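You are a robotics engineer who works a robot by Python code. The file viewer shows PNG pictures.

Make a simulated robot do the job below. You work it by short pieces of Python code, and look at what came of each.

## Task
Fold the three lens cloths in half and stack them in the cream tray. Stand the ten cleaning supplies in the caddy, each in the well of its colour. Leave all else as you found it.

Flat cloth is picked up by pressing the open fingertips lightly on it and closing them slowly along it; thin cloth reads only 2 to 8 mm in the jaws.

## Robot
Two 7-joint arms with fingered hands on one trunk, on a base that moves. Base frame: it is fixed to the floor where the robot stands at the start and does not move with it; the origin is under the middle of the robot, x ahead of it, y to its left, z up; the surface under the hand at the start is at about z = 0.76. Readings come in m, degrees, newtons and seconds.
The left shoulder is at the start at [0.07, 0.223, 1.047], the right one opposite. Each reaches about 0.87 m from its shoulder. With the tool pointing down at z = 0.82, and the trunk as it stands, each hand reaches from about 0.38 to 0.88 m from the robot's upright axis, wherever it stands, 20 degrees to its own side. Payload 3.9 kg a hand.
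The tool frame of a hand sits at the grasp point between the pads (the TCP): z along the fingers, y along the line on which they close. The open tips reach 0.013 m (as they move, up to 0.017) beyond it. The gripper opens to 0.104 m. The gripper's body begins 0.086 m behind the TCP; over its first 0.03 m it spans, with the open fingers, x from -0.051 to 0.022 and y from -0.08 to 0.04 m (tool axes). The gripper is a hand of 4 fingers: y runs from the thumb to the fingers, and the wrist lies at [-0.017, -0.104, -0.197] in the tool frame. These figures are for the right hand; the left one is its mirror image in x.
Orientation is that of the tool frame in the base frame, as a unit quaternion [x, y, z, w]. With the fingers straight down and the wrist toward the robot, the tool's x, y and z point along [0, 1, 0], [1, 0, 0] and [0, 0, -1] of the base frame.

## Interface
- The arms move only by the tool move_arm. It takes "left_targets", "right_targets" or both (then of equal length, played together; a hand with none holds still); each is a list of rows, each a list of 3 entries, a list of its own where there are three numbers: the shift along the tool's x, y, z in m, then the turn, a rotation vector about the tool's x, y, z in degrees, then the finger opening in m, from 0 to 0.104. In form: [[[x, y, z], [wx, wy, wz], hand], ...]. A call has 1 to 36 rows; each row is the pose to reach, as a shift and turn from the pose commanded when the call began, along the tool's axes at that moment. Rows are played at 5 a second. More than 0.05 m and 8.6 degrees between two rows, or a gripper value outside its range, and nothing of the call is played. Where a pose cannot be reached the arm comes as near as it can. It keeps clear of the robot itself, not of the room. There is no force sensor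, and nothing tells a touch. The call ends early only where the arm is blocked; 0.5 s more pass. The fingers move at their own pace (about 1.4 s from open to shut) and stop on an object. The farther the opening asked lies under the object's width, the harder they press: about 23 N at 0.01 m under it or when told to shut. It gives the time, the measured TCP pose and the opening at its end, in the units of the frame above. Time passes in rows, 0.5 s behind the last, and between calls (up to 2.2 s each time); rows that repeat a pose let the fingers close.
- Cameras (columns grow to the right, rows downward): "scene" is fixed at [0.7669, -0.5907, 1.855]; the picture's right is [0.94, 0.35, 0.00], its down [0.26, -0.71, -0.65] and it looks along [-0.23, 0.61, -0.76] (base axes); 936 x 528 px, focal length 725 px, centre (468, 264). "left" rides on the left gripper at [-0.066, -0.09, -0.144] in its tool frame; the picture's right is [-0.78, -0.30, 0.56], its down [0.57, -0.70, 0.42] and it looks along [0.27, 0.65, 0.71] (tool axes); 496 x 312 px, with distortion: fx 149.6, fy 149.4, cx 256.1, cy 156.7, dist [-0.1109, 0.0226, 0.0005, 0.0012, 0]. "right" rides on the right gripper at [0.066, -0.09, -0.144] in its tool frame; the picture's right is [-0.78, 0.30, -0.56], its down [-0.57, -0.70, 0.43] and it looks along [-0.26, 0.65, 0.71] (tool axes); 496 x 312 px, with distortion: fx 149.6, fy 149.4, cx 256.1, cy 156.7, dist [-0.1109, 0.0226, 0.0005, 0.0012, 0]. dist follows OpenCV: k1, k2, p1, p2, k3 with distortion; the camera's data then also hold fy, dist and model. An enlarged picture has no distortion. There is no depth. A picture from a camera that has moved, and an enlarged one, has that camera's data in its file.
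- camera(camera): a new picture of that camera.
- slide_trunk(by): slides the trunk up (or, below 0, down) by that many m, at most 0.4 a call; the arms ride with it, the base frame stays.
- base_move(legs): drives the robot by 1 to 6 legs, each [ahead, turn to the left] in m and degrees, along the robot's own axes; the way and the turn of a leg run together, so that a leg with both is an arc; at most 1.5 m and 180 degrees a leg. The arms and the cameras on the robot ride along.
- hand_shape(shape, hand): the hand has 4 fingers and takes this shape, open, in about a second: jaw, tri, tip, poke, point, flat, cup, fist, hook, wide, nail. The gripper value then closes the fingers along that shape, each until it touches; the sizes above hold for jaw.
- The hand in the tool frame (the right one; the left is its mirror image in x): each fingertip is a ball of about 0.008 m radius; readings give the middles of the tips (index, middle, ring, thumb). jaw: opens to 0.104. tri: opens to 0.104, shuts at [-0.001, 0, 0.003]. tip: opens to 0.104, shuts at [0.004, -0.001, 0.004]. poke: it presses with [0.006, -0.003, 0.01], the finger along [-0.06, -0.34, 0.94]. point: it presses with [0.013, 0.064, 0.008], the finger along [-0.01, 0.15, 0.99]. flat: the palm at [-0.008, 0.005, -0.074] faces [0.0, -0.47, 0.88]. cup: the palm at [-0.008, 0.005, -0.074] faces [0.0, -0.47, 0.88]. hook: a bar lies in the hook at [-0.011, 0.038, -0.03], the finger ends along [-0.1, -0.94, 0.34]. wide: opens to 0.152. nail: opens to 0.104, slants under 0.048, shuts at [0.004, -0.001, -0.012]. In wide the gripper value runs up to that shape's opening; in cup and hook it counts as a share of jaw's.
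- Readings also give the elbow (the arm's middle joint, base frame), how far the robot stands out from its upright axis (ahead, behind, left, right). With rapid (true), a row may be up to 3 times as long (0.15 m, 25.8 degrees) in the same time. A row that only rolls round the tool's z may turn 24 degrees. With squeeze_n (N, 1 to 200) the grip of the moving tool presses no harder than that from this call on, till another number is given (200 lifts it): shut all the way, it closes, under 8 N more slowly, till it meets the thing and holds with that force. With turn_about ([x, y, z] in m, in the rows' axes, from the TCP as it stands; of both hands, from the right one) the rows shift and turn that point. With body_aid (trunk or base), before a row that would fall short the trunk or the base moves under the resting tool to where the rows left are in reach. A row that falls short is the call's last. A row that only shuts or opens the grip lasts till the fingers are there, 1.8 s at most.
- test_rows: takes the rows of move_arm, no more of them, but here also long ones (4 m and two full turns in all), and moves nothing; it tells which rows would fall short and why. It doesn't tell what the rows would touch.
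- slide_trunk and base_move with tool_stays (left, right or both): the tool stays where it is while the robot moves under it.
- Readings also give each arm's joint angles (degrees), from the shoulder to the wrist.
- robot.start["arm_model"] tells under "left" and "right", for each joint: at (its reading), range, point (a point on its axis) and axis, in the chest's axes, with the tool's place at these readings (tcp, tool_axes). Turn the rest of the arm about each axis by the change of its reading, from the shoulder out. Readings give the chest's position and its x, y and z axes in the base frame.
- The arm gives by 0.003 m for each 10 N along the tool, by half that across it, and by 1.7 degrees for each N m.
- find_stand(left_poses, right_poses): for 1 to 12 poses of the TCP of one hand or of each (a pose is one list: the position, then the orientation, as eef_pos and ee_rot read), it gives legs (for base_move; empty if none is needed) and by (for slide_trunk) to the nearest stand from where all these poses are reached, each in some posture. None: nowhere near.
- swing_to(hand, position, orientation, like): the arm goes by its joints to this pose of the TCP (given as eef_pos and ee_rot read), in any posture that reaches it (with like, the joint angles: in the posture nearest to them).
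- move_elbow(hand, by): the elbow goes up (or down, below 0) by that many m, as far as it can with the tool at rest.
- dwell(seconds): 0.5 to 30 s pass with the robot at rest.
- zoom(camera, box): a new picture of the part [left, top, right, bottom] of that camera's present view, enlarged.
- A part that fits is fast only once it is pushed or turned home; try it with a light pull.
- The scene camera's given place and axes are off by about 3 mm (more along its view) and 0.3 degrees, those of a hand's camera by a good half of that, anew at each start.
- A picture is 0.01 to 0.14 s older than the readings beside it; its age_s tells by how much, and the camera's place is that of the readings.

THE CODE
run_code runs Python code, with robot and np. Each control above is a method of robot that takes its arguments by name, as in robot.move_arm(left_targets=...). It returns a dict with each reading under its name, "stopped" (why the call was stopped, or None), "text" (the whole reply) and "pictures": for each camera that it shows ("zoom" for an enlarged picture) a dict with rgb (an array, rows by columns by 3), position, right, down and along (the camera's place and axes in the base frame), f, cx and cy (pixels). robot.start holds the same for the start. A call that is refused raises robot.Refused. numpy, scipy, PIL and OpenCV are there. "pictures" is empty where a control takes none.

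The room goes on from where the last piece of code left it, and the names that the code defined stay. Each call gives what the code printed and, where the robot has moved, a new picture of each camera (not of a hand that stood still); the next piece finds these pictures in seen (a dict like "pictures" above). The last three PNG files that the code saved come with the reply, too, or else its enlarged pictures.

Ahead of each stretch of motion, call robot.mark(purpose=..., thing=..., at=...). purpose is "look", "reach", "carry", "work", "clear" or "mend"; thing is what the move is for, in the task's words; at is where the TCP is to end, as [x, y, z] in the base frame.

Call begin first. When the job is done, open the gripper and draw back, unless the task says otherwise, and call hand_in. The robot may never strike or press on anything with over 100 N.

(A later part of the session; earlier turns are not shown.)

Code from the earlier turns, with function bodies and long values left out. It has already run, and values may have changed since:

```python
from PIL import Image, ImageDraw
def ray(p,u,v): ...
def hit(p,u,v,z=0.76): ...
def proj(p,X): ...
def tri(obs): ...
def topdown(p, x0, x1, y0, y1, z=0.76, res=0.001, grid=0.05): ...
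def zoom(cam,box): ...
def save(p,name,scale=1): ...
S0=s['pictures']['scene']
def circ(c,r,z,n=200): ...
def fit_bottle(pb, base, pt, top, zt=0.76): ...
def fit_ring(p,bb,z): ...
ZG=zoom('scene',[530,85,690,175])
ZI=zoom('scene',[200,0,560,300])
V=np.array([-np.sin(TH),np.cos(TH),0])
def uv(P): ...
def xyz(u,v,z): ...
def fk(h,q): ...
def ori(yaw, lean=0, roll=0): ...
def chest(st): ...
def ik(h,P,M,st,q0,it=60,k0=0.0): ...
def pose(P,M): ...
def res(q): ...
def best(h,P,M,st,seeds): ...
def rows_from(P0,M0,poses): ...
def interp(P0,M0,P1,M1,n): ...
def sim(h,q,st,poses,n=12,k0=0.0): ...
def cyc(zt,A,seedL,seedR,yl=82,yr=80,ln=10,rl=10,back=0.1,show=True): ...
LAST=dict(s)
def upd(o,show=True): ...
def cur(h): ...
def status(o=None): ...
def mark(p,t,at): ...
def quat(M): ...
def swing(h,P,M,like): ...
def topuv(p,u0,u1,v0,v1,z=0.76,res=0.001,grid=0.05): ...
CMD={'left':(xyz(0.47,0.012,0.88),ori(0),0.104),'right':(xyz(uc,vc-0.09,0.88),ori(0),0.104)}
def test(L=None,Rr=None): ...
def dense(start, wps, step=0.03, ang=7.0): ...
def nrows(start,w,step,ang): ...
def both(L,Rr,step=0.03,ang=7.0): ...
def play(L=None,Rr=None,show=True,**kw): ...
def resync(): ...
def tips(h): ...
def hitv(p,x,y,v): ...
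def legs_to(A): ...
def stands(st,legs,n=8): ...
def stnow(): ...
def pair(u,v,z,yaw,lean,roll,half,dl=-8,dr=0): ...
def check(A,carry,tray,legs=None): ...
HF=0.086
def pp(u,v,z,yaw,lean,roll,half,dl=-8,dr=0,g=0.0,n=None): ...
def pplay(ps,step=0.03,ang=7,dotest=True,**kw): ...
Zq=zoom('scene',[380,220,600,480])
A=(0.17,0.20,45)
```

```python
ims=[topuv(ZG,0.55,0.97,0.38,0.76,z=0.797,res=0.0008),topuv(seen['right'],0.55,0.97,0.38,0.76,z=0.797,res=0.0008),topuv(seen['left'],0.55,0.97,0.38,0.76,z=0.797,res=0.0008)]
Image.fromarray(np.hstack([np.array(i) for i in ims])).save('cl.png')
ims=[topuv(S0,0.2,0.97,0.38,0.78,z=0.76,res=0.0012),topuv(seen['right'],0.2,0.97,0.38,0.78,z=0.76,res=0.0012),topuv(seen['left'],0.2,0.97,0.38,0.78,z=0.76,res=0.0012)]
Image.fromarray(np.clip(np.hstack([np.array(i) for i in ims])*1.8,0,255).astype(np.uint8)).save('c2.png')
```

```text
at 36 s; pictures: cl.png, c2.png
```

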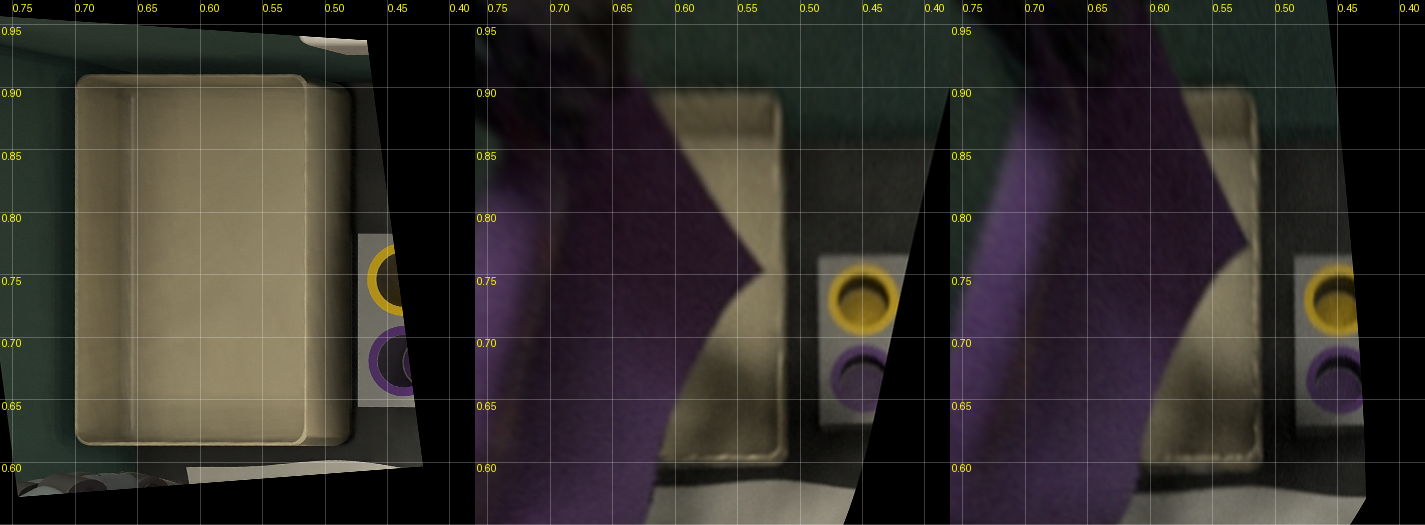

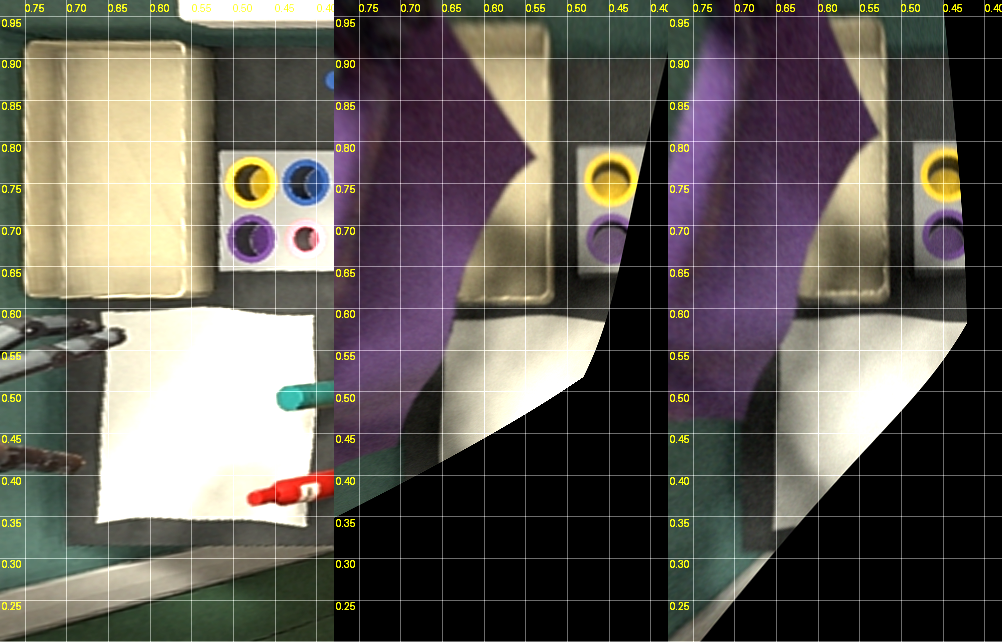

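```python
UT=0.752
mark('carry','purple lens cloth',xyz(UT+HF,0.64,0.785))
o=pplay([pp(0.70,0.50,0.94,84,16,11,HF,-10,-5),pp(UT,0.475,0.89,90,15,12,HF,-12,-8)],step=0.025)
Zq=zoom('scene',[490,20,710,220])
```

```text
t 39.5 base [0.1644 0.2029] 45.9 chest z 1.1803
  left [0.6654 0.4743 0.891 ] gap 0.0 q [  53   -6  -72   76   -5 -103  112] elbow [0.28 0.51 1.01]
  right [0.8374 0.4744 0.8907] gap 0.0055 q [ 20  56 -24 101  54 -42  -8] elbow [0.62 0.02 1.03]
   left err uvz mm [-0.6 -0.7  1. ] deg [-0.1 -0.2  0.4]
   right err uvz mm [-0.6 -0.6  0.7] deg [-0.1 -0.2  0.1]
at 40 s; pictures: scene, right, left, 063_zoom.png
```

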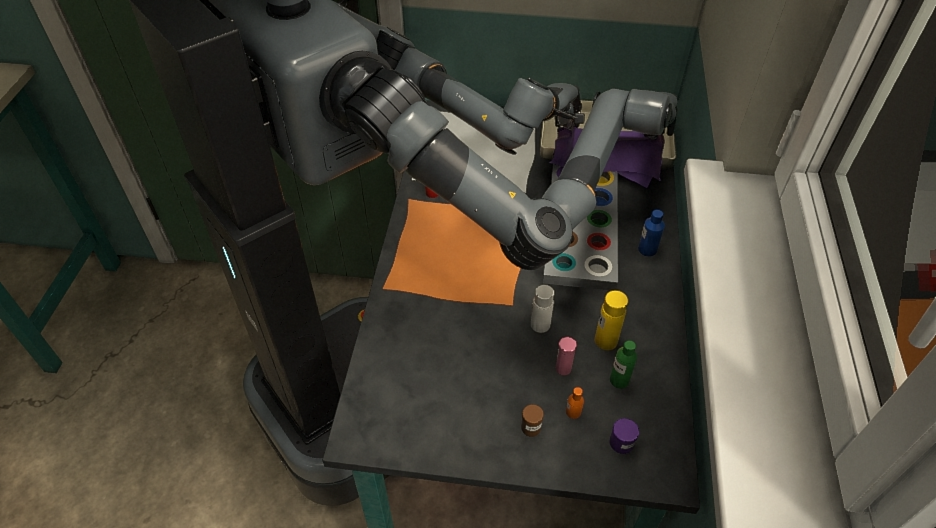

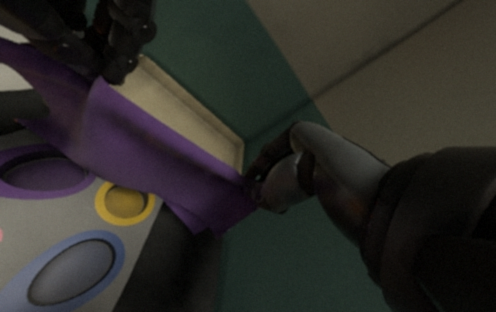

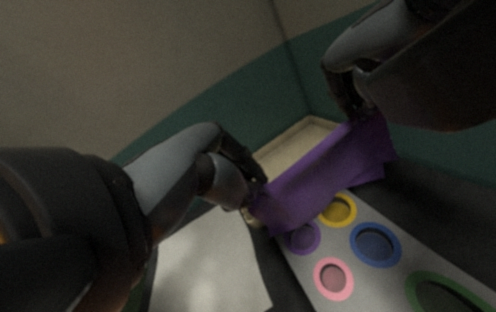

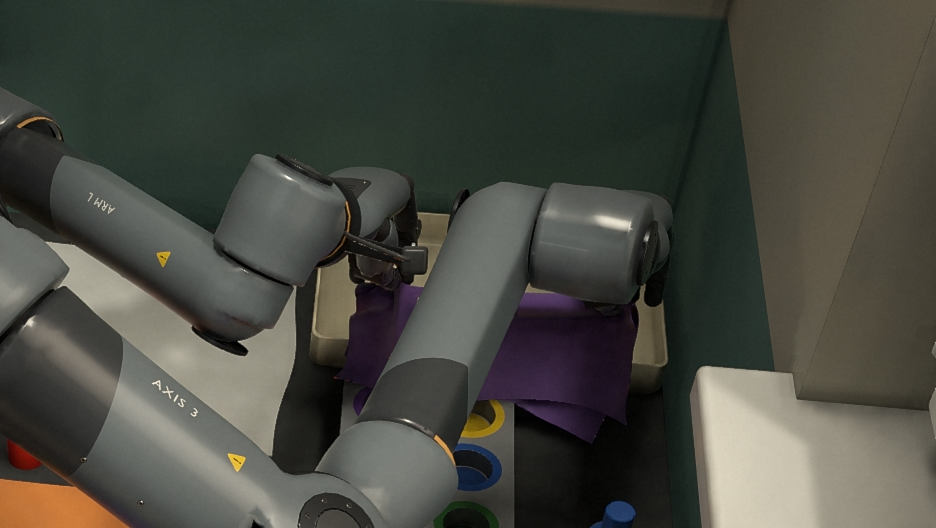

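```python
Zq=zoom('scene',[535,110,685,200]);zr2=zoom('right',[0,20,300,270]);zl2=zoom('left',[220,80,440,260])
def bright(a,g=1.8): return np.clip(255*(np.asarray(a)/255.)**(1/g),0,255).astype(np.uint8)
save(bright(Zq['rgb'],1.5),'a.png');save(bright(np.hstack([zr2['rgb'],zl2['rgb']])),'c.png',1.8)
```

```text
at 40 s; pictures: a.png, c.png
```

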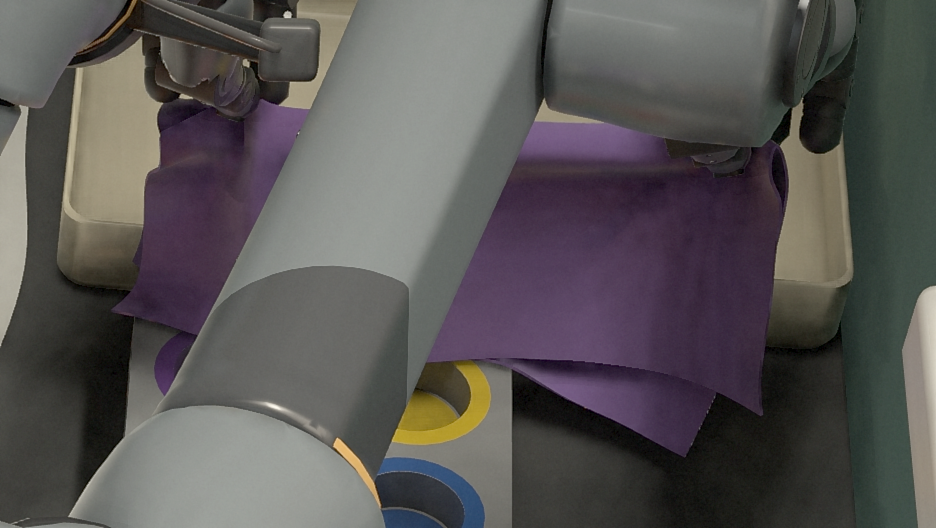

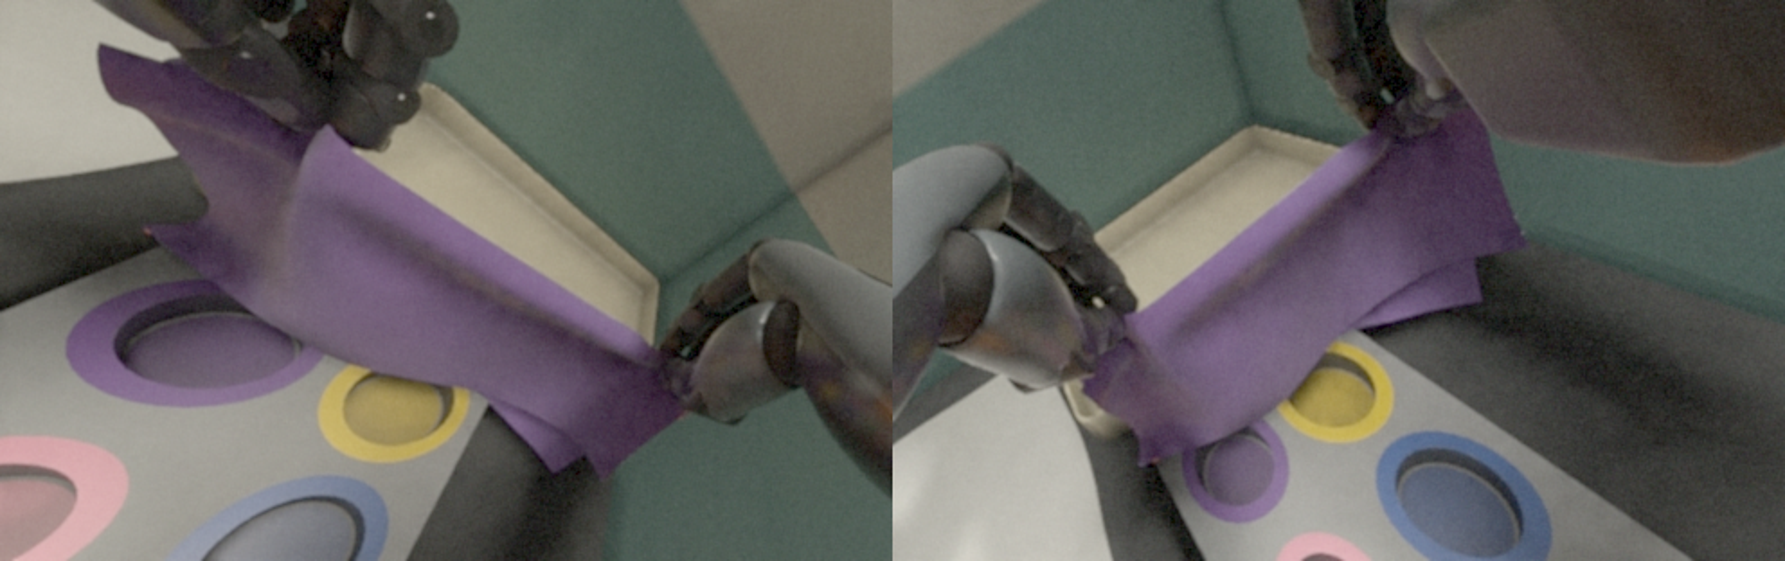

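```python
for nm,a,b,c in [('nearlayer far',(762,415),(608,477),(1526,247)),('farlayer far',(686,457),(554,473),(1481,302)),('nearlayer near',(111,311),(145,232),(1141,466))]:
    X,e=tri([(zr2,b[0]/1.8,b[1]/1.8),(zl2,(c[0]-893)/1.8,c[1]/1.8)]);X2,e2=tri([(Zq,*a),(zr2,b[0]/1.8,b[1]/1.8),(zl2,(c[0]-893)/1.8,c[1]/1.8)]);print(nm,uv(X),np.round(e,4),uv(X2),np.round(e2,4))
print('yellow well',[uv(hit(p,x,y,0.785)) for p,x,y in [(zr2,393/1.8,412/1.8),(zl2,(1336-893)/1.8,391/1.8)]])
print('tray corner',uv(tri([(zr2,657/1.8,277/1.8),(zl2,(1252-893)/1.8,126/1.8)])[0]))
print(uv(hit(zr2,657/1.8,277/1.8,0.797)),uv(hit(zl2,(1252-893)/1.8,126/1.8,0.797)),uv(hit(zr2,425/1.8,84/1.8,0.797)))
```

```text
nearlayer far [0.8989 0.4554 0.7563] [0.0003 0.0003] [0.8728 0.4429 0.7912] [0.0034 0.0002 0.0035]
farlayer far [0.8473 0.4454 0.7588] [0.0002 0.0002] [0.8479 0.4456 0.7632] [0.0061 0.0029 0.0033]
nearlayer near [0.6284 0.4762 0.7822] [0.0006 0.0006] [0.6338 0.4688 0.7954] [0.0021 0.0013 0.0029]
yellow well [array([0.7377, 0.4415, 0.785 ]), array([0.7403, 0.4431, 0.785 ])]
tray corner [0.8579 0.6345 0.8331]
[0.8922 0.7021 0.797 ] [0.8899 0.6859 0.797 ] [0.6053 0.6855 0.797 ]
at 40 s; pictures: none, as the robot has not moved
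```

```python
Zc=zoom('scene',[660,0,760,56]);save(bright(Zc['rgb']),'a.png')
Rr_=robot.camera(camera='right')['pictures']['right'];Ll_=robot.camera(camera='left')['pictures']['left']
save(bright(np.hstack([Rr_['rgb'],Ll_['rgb']]),2.2),'c.png',2)
```

```text
at 40 s; pictures: a.png, c.png
```

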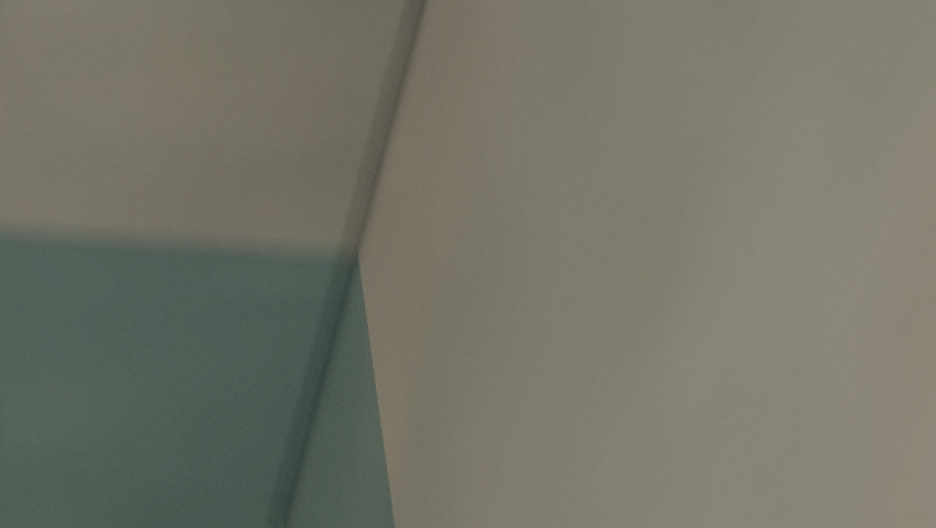

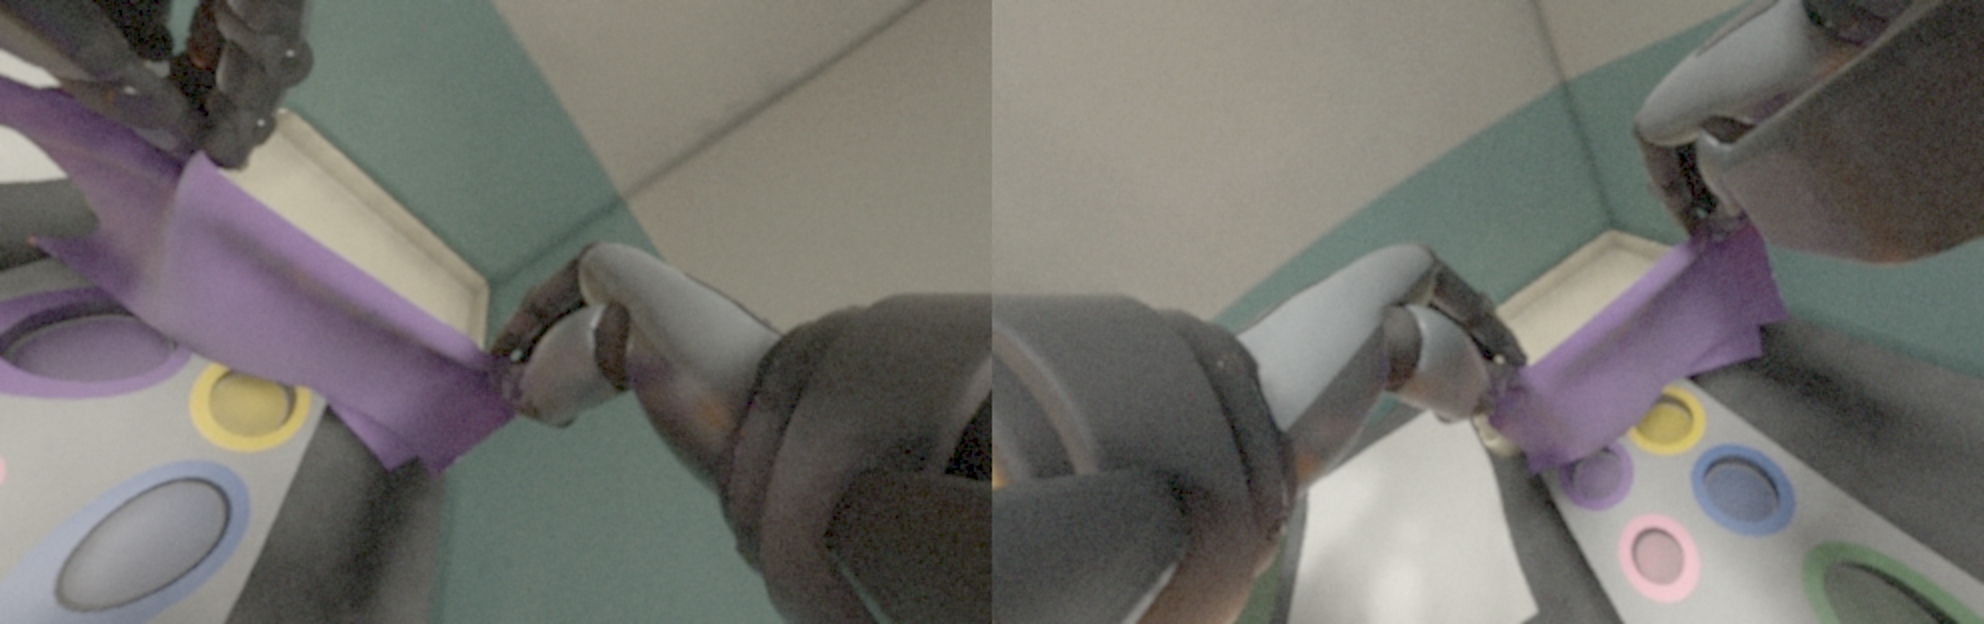

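```python
ob=[(Zc,358,250),(Rr_,621/2,195/2),(Ll_,(1565-992)/2,82/2)]
for sub in (ob,ob[1:],ob[:2],[ob[0],ob[2]]):
    X,e=tri(sub);print(uv(X),np.round(e,4))
print(uv(hit(Zc,358,250,1.0)))
print([uv(hit(Ll_,(x-992)/2,y/2,0.785)) for x,y in [(1665,420),(1742,490),(1658,557),(1596,474)]])
```

```text
[0.9242 0.734  0.9934] [0.0055 0.0074 0.0028]
[0.8813 0.6655 0.9957] [0.0007 0.0007]
[0.9234 0.7325 0.9953] [0.0063 0.0063]
[0.9289 0.7375 0.9895] [0.0016 0.0016]
[0.9258 0.7173 1.    ]
[array([0.7392, 0.4444, 0.785 ]), array([0.7394, 0.3815, 0.785 ]), array([0.6743, 0.3821, 0.785 ]), array([0.6731, 0.4439, 0.785 ])]
at 40 s; pictures: none, as the robot has not moved
```

```python
def tp(v,z,g=0.0,lean=15,n=None,du=0): return pp(UT+du,v,z,90,lean,12,HF,-12,-8,g,n)
o=pplay([tp(0.51,0.882),tp(0.56,0.865),tp(0.605,0.84),tp(0.635,0.812),tp(0.645,0.79)],step=0.016)
def look3(box=[535,70,695,190]):
    global Zq,Rr_,Ll_
    Zq=zoom('scene',box);Rr_=robot.camera(camera='right')['pictures']['right'];Ll_=robot.camera(camera='left')['pictures']['left']
    save(bright(Zq['rgb'],1.5),'a.png');save(bright(np.hstack([Rr_['rgb'],Ll_['rgb']]),2),'c.png',2)
look3()
```

```text
t 43.6 base [0.1644 0.2029] 45.9 chest z 1.1802
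  left [0.6656 0.6444 0.7903] gap 0.0 q [ 52   8 -74  62  -1 -77 115] elbow [0.24 0.56 1.01]
  right [0.8375 0.6451 0.7907] gap 0.0055 q [ 46  27 -39  55  49 -29 -15] elbow [0.6  0.21 1.02]
   left err uvz mm [-0.4 -0.6  0.3] deg [-0.2 -0.  -0.1]
   right err uvz mm [-0.5  0.1  0.7] deg [ 0.  -0.2  0. ]
at 45 s; pictures: scene, right, left, a.png, c.png
```

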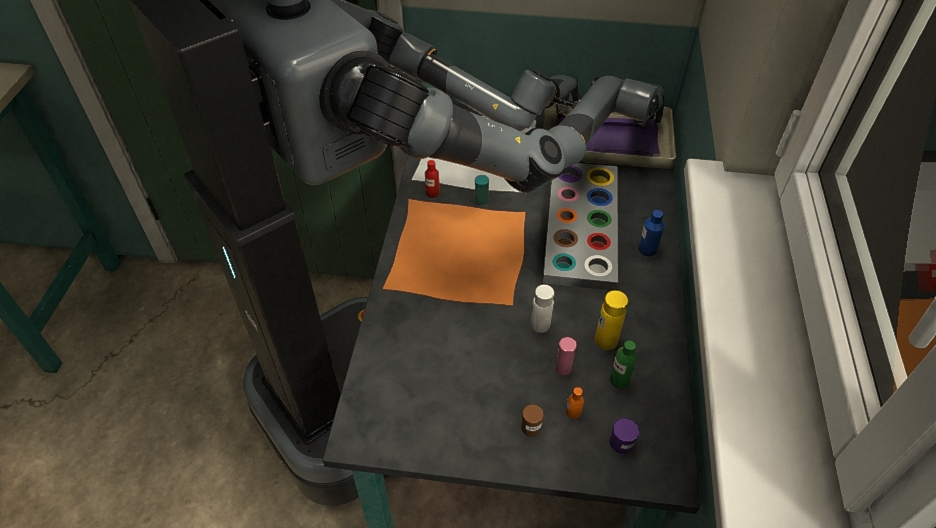

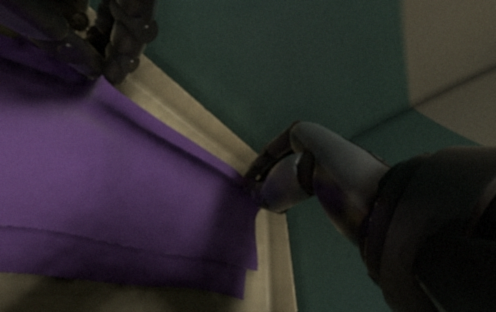

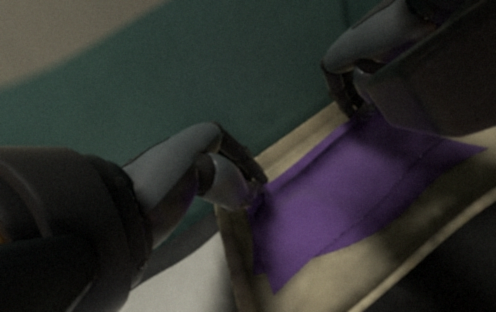

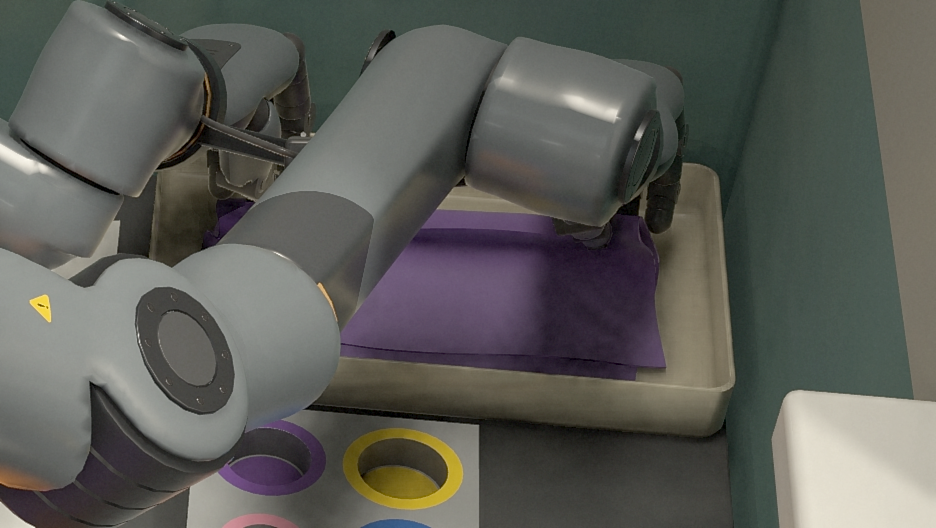

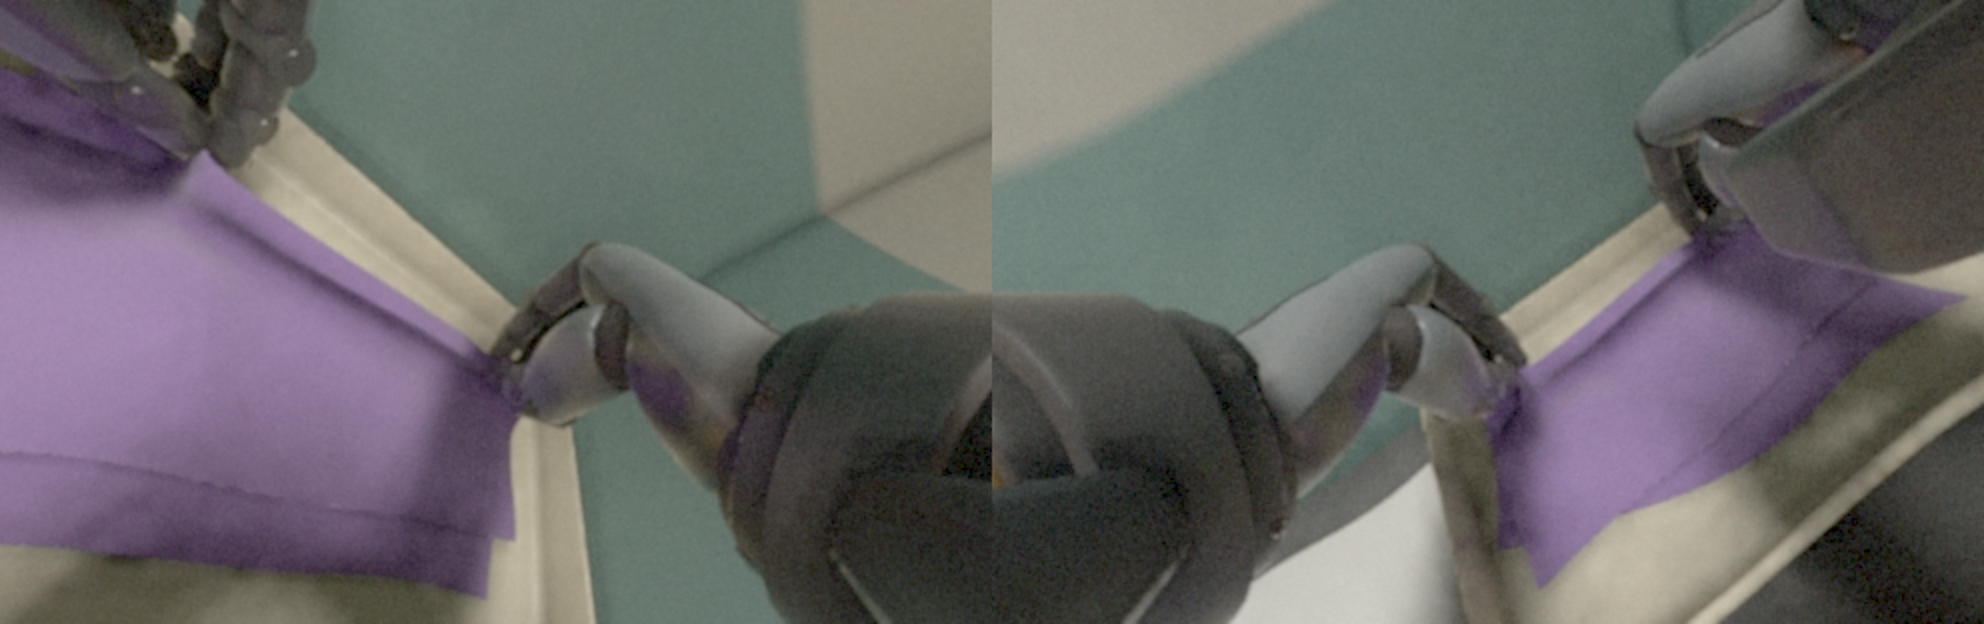

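```python
def traytop(z=0.765,cams=None):
    cams=cams or [Zq,Rr_,Ll_]
    Image.fromarray(bright(np.hstack([np.array(topuv(p,0.58,0.93,0.47,0.73,z=z,res=0.0006)) for p in cams]),1.7)).save('cl.png')
traytop()
print(uv(tips('left')),uv(tips('right')))
```

```text
[[0.6747 0.6505 0.7894]
 [0.6571 0.6544 0.7856]
 [0.6371 0.6535 0.7851]
 [0.6637 0.6445 0.7897]] [[0.8322 0.6571 0.7882]
 [0.8506 0.6529 0.7922]
 [0.8666 0.6441 0.7987]
 [0.8362 0.6421 0.7898]]
at 45 s; pictures: cl.png
```

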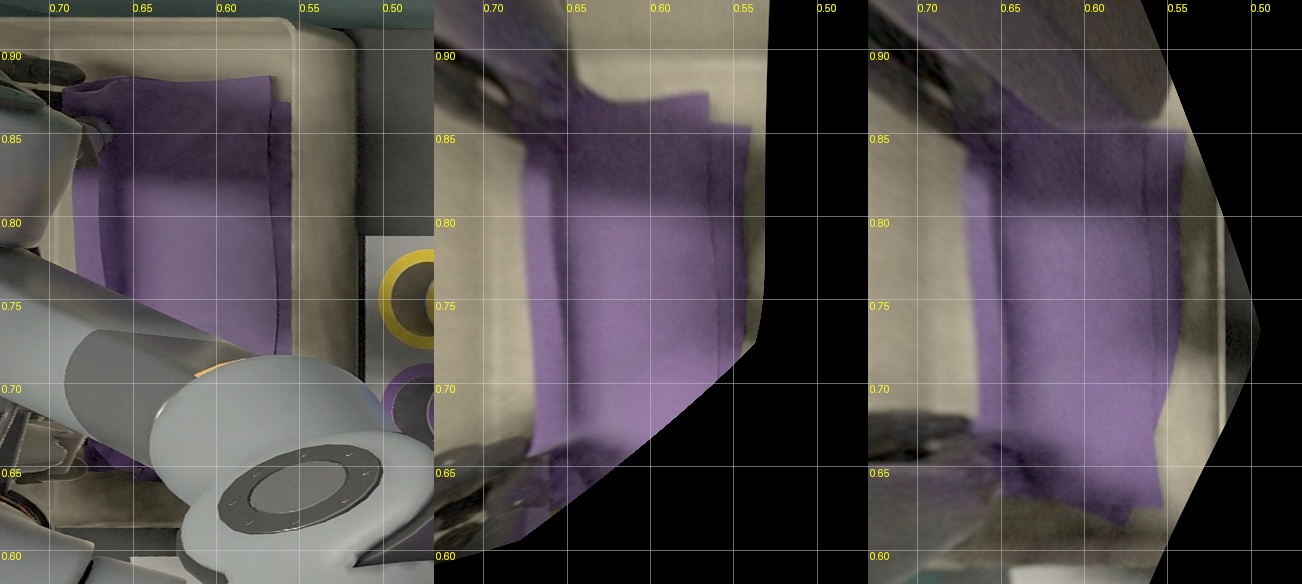

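```python
mark('clear','purple lens cloth',xyz(UT+HF,0.62,0.89))
o=pplay([tp(0.648,0.782,0,13,1),tp(0.648,0.782,0.03,13,1),tp(0.648,0.80,0.03,14,2),tp(0.643,0.83,0.03,15,2),tp(0.60,0.90,0.04,15,3)])
look3();traytop()
```

```text
t 49.6 base [0.1644 0.2029] 45.9 chest z 1.1806
  left [0.6656 0.5996 0.9007] gap 0.0374 q [ 57   9 -68  79   3 -94 109] elbow [0.25 0.58 1.03]
  right [0.8376 0.6002 0.9008] gap 0.039 q [ 40  40 -32  81  47 -45  -6] elbow [0.63 0.15 1.03]
   left err uvz mm [-0.4 -0.4  0.7] deg [ 0.  -0.1 -0.1]
   right err uvz mm [-0.4  0.2  0.8] deg [0.  0.  0.1]
at 50 s; pictures: scene, right, left, a.png, c.png, cl.png
```

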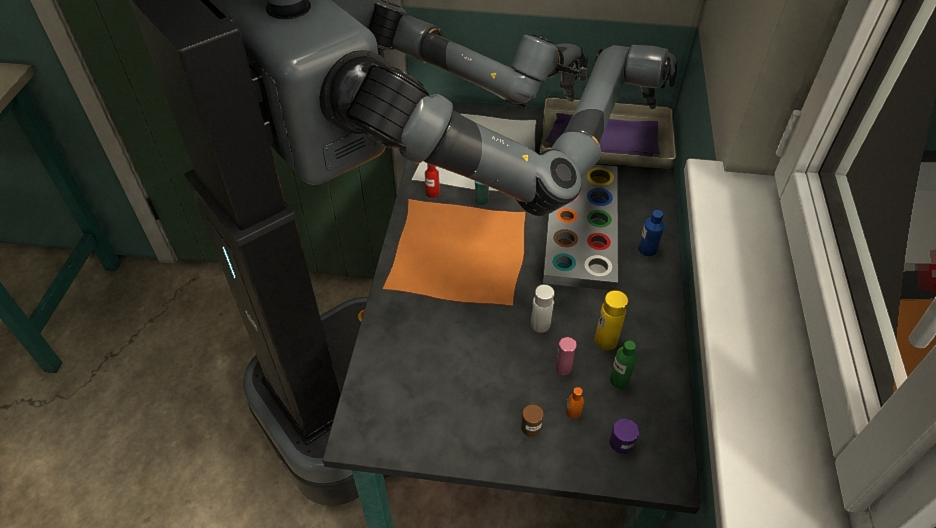

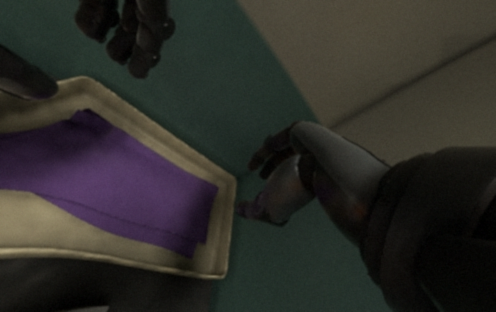

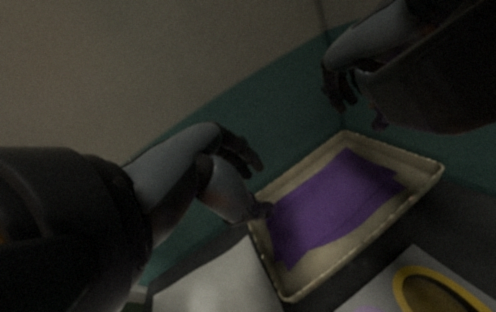

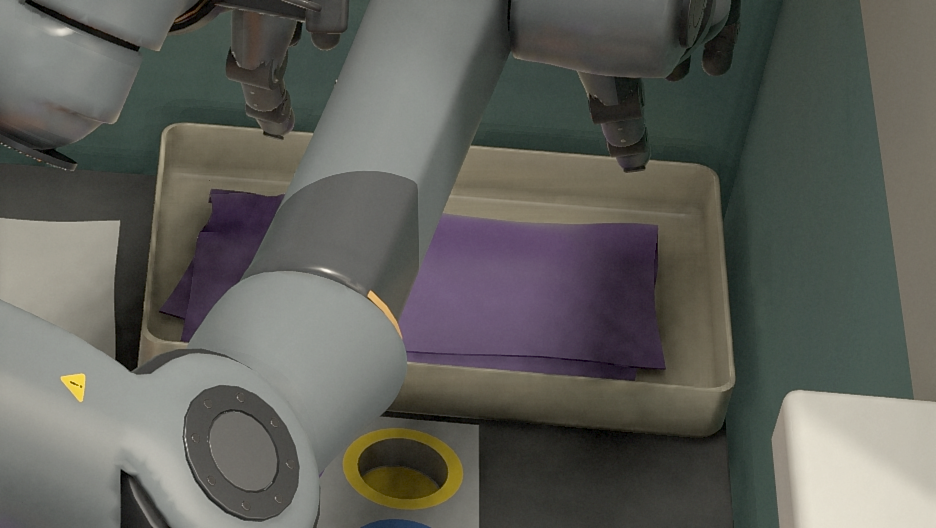

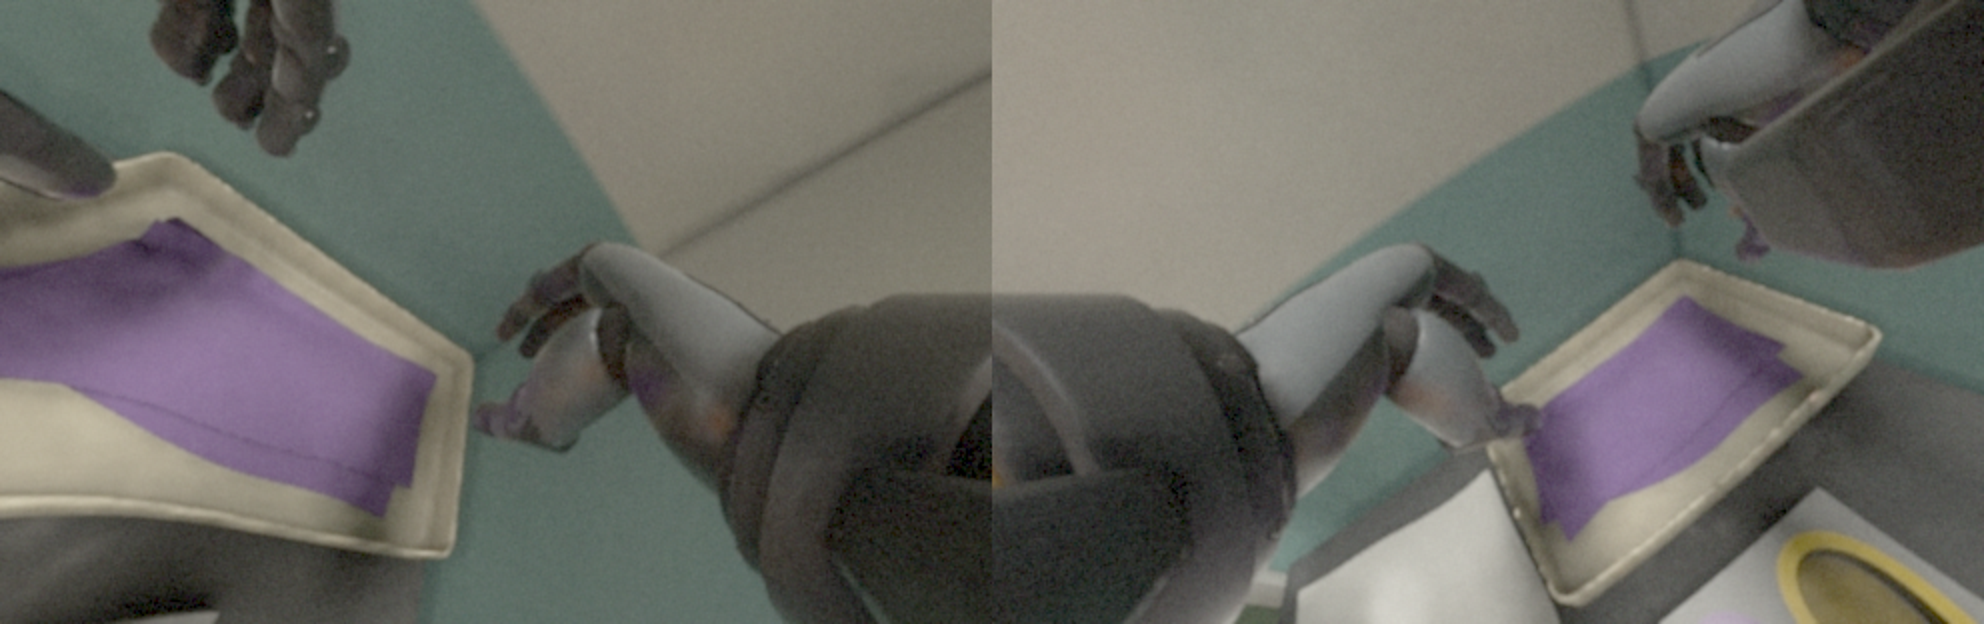

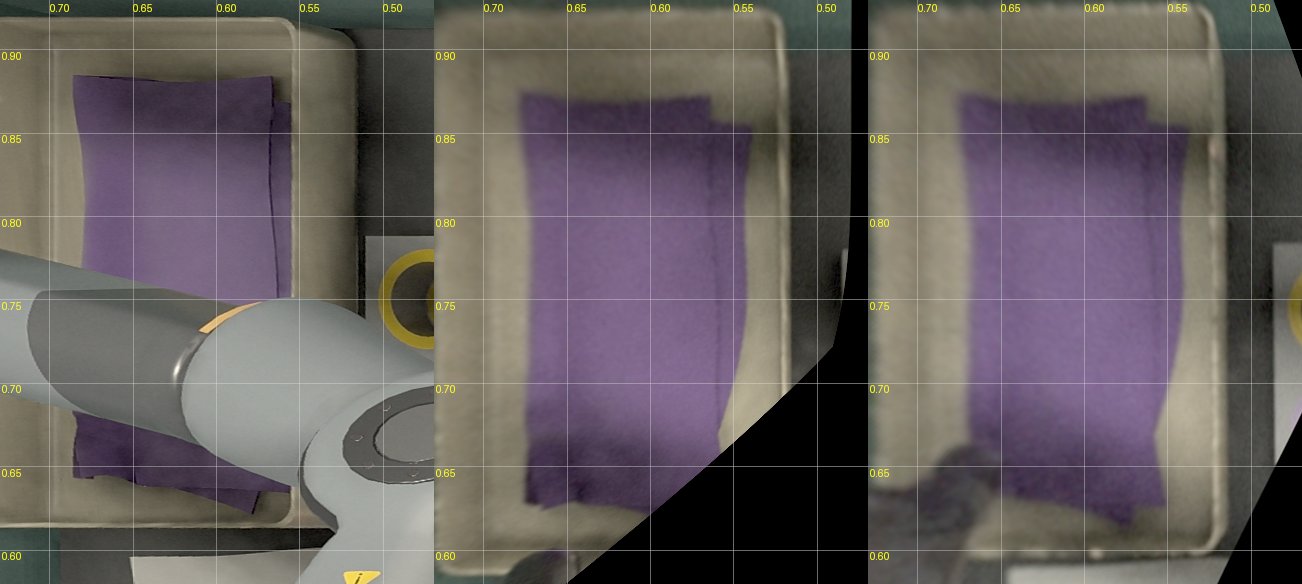

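```python
def simpair(st,ps,qs=None,lab=''):
    qs=qs or [LAST['left_joint angles'],LAST['right_joint angles']];out=[]
    for i,h in enumerate(('left','right')):
        q=qs[i]
        for t_ in ps:
            q,w,E=sim(h,q,st,[t_[i][:2]],n=8);print(lab,h,round(w,3),q.round().astype(int),'elb',E[-1].round(2),'maxv',E[:,1].max().round(2),'minz',E[:,2].min().round(2))
        out.append(q)
    return out
st=stnow()
for back in (0,0.1,0.16):
    S=(st[0]-back*np.cos(np.radians(st[2])),st[1]-back*np.sin(np.radians(st[2])),st[2],st[3])
    simpair(S,[pp(0.462,0.53,0.83,90,0,0,0.088,-8,0),pp(0.462,0.53,0.77,90,0,0,0.088,-8,0),pp(0.50,0.53,0.9,90,10,8,0.088,-8,0)],lab=back)
```

```text
0 left 0.026 [  32   40  -78  133    7 -113  120] elb [0.06 0.63 0.99] maxv 0.63 minz 0.96
0 left 0.0 [  30   39  -83  125    3 -109  123] elb [0.05 0.62 0.98] maxv 0.63 minz 0.98
0 left 0.017 [  75   43 -101  141   33 -113  154] elb [0.17 0.69 1.15] maxv 0.69 minz 0.98
0 right 0.0 [ 21  38 -43 119  33 -66  15] elb [0.57 0.08 0.97] maxv 0.13 minz 0.97
0 right 0.0 [ 18  36 -47 112  29 -59  13] elb [0.56 0.08 0.95] maxv 0.08 minz 0.95
0 right 0.0 [ 19  43 -37 127  29 -63  14] elb [0.58 0.06 0.98] maxv 0.07 minz 0.96
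0.1 left 0.0 [  32   33  -64  117    7 -109  105] elb [0.02 0.54 0.97] maxv 0.54 minz 0.97
0.1 left 0.0 [  30   32  -68  109    4 -101  108] elb [0.01 0.53 0.96] maxv 0.54 minz 0.96
0.1 left 0.0 [  38   31  -65  119   -1 -112  107] elb [0.05 0.55 0.99] maxv 0.55 minz 0.97
0.1 right 0.0 [ 34  32 -42  98  43 -62   7] elb [0.52 0.08 0.99] maxv 0.08 minz 0.99
0.1 right 0.0 [ 32  30 -45  91  41 -55   5] elb [0.51 0.08 0.97] maxv 0.08 minz 0.97
0.1 right 0.0 [ 33  38 -38 106  38 -58   7] elb [0.53 0.05 1.  ] maxv 0.08 minz 0.98
0.16 left 0.0 [  37   31  -61  106   11 -103  102] elb [0.01 0.51 0.99] maxv 0.51 minz 0.99
0.16 left 0.0 [ 35  29 -65  99   8 -96 104] elb [0.   0.5  0.98] maxv 0.51 minz 0.98
0.16 left 0.0 [  42   29  -62  109    3 -105  105] elb [0.03 0.51 1.  ] maxv 0.51 minz 0.98
0.16 right 0.0 [ 43  28 -43  82  49 -59   0] elb [0.48 0.08 1.01] maxv 0.08 minz 1.01
0.16 right 0.0 [ 41  25 -45  74  48 -52  -3] elb [0.47 0.09 1.  ] maxv 0.09 minz 1.0
0.16 right 0.0 [ 41  34 -38  91  44 -55   1] elb [0.5  0.06 1.02] maxv 0.08 minz 1.0
at 50 s; pictures: none, as the robot has not moved
```

```python
mark('reach','white lens cloth',xyz(0.55,0.53,0.77))
o=upd(robot.base_move(legs=[[-0.12,0.0]]));resync()
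HF=0.088
o=pplay([pp(0.50,0.525,0.87,90,5,3,HF,-8,-2,0.055),pp(0.465,0.53,0.815,90,0,0,HF,-8,0,0.055)],step=0.035)
look3([400,60,570,210])
Image.fromarray(bright(np.hstack([np.array(topuv(p,0.3,0.63,0.37,0.70,z=0.761,res=0.0006)) for p in (Zq,Rr_,Ll_)]),1.3)).save('cl.png')
```

```text
t 51.0 base [0.0785 0.1131] 45.9 chest z 1.1805
  left [0.5801 0.5113 0.8994] gap 0.0374 q [ 57   9 -68  79   2 -94 109] elbow [0.16 0.49 1.03]
  right [0.7523 0.5119 0.8994] gap 0.039 q [ 40  40 -32  81  47 -44  -6] elbow [0.54 0.06 1.03]
t 52.8 base [0.0785 0.1131] 45.9 chest z 1.1802
  left [0.3755 0.5289 0.8167] gap 0.0546 q [  33   32  -64  111    7 -105  104] elbow [0.01 0.53 0.98]
  right [0.5523 0.5288 0.8162] gap 0.0534 q [ 37  31 -43  91  45 -60   4] elbow [0.51 0.08 0.99]
   left err uvz mm [-1.5 -1.1  1.7] deg [-0.3 -0.2  0.1]
   right err uvz mm [-0.7 -1.2  1.2] deg [ 0.  -0.2  0.1]
at 53 s; pictures: scene, right, left, a.png, c.png, cl.png
```

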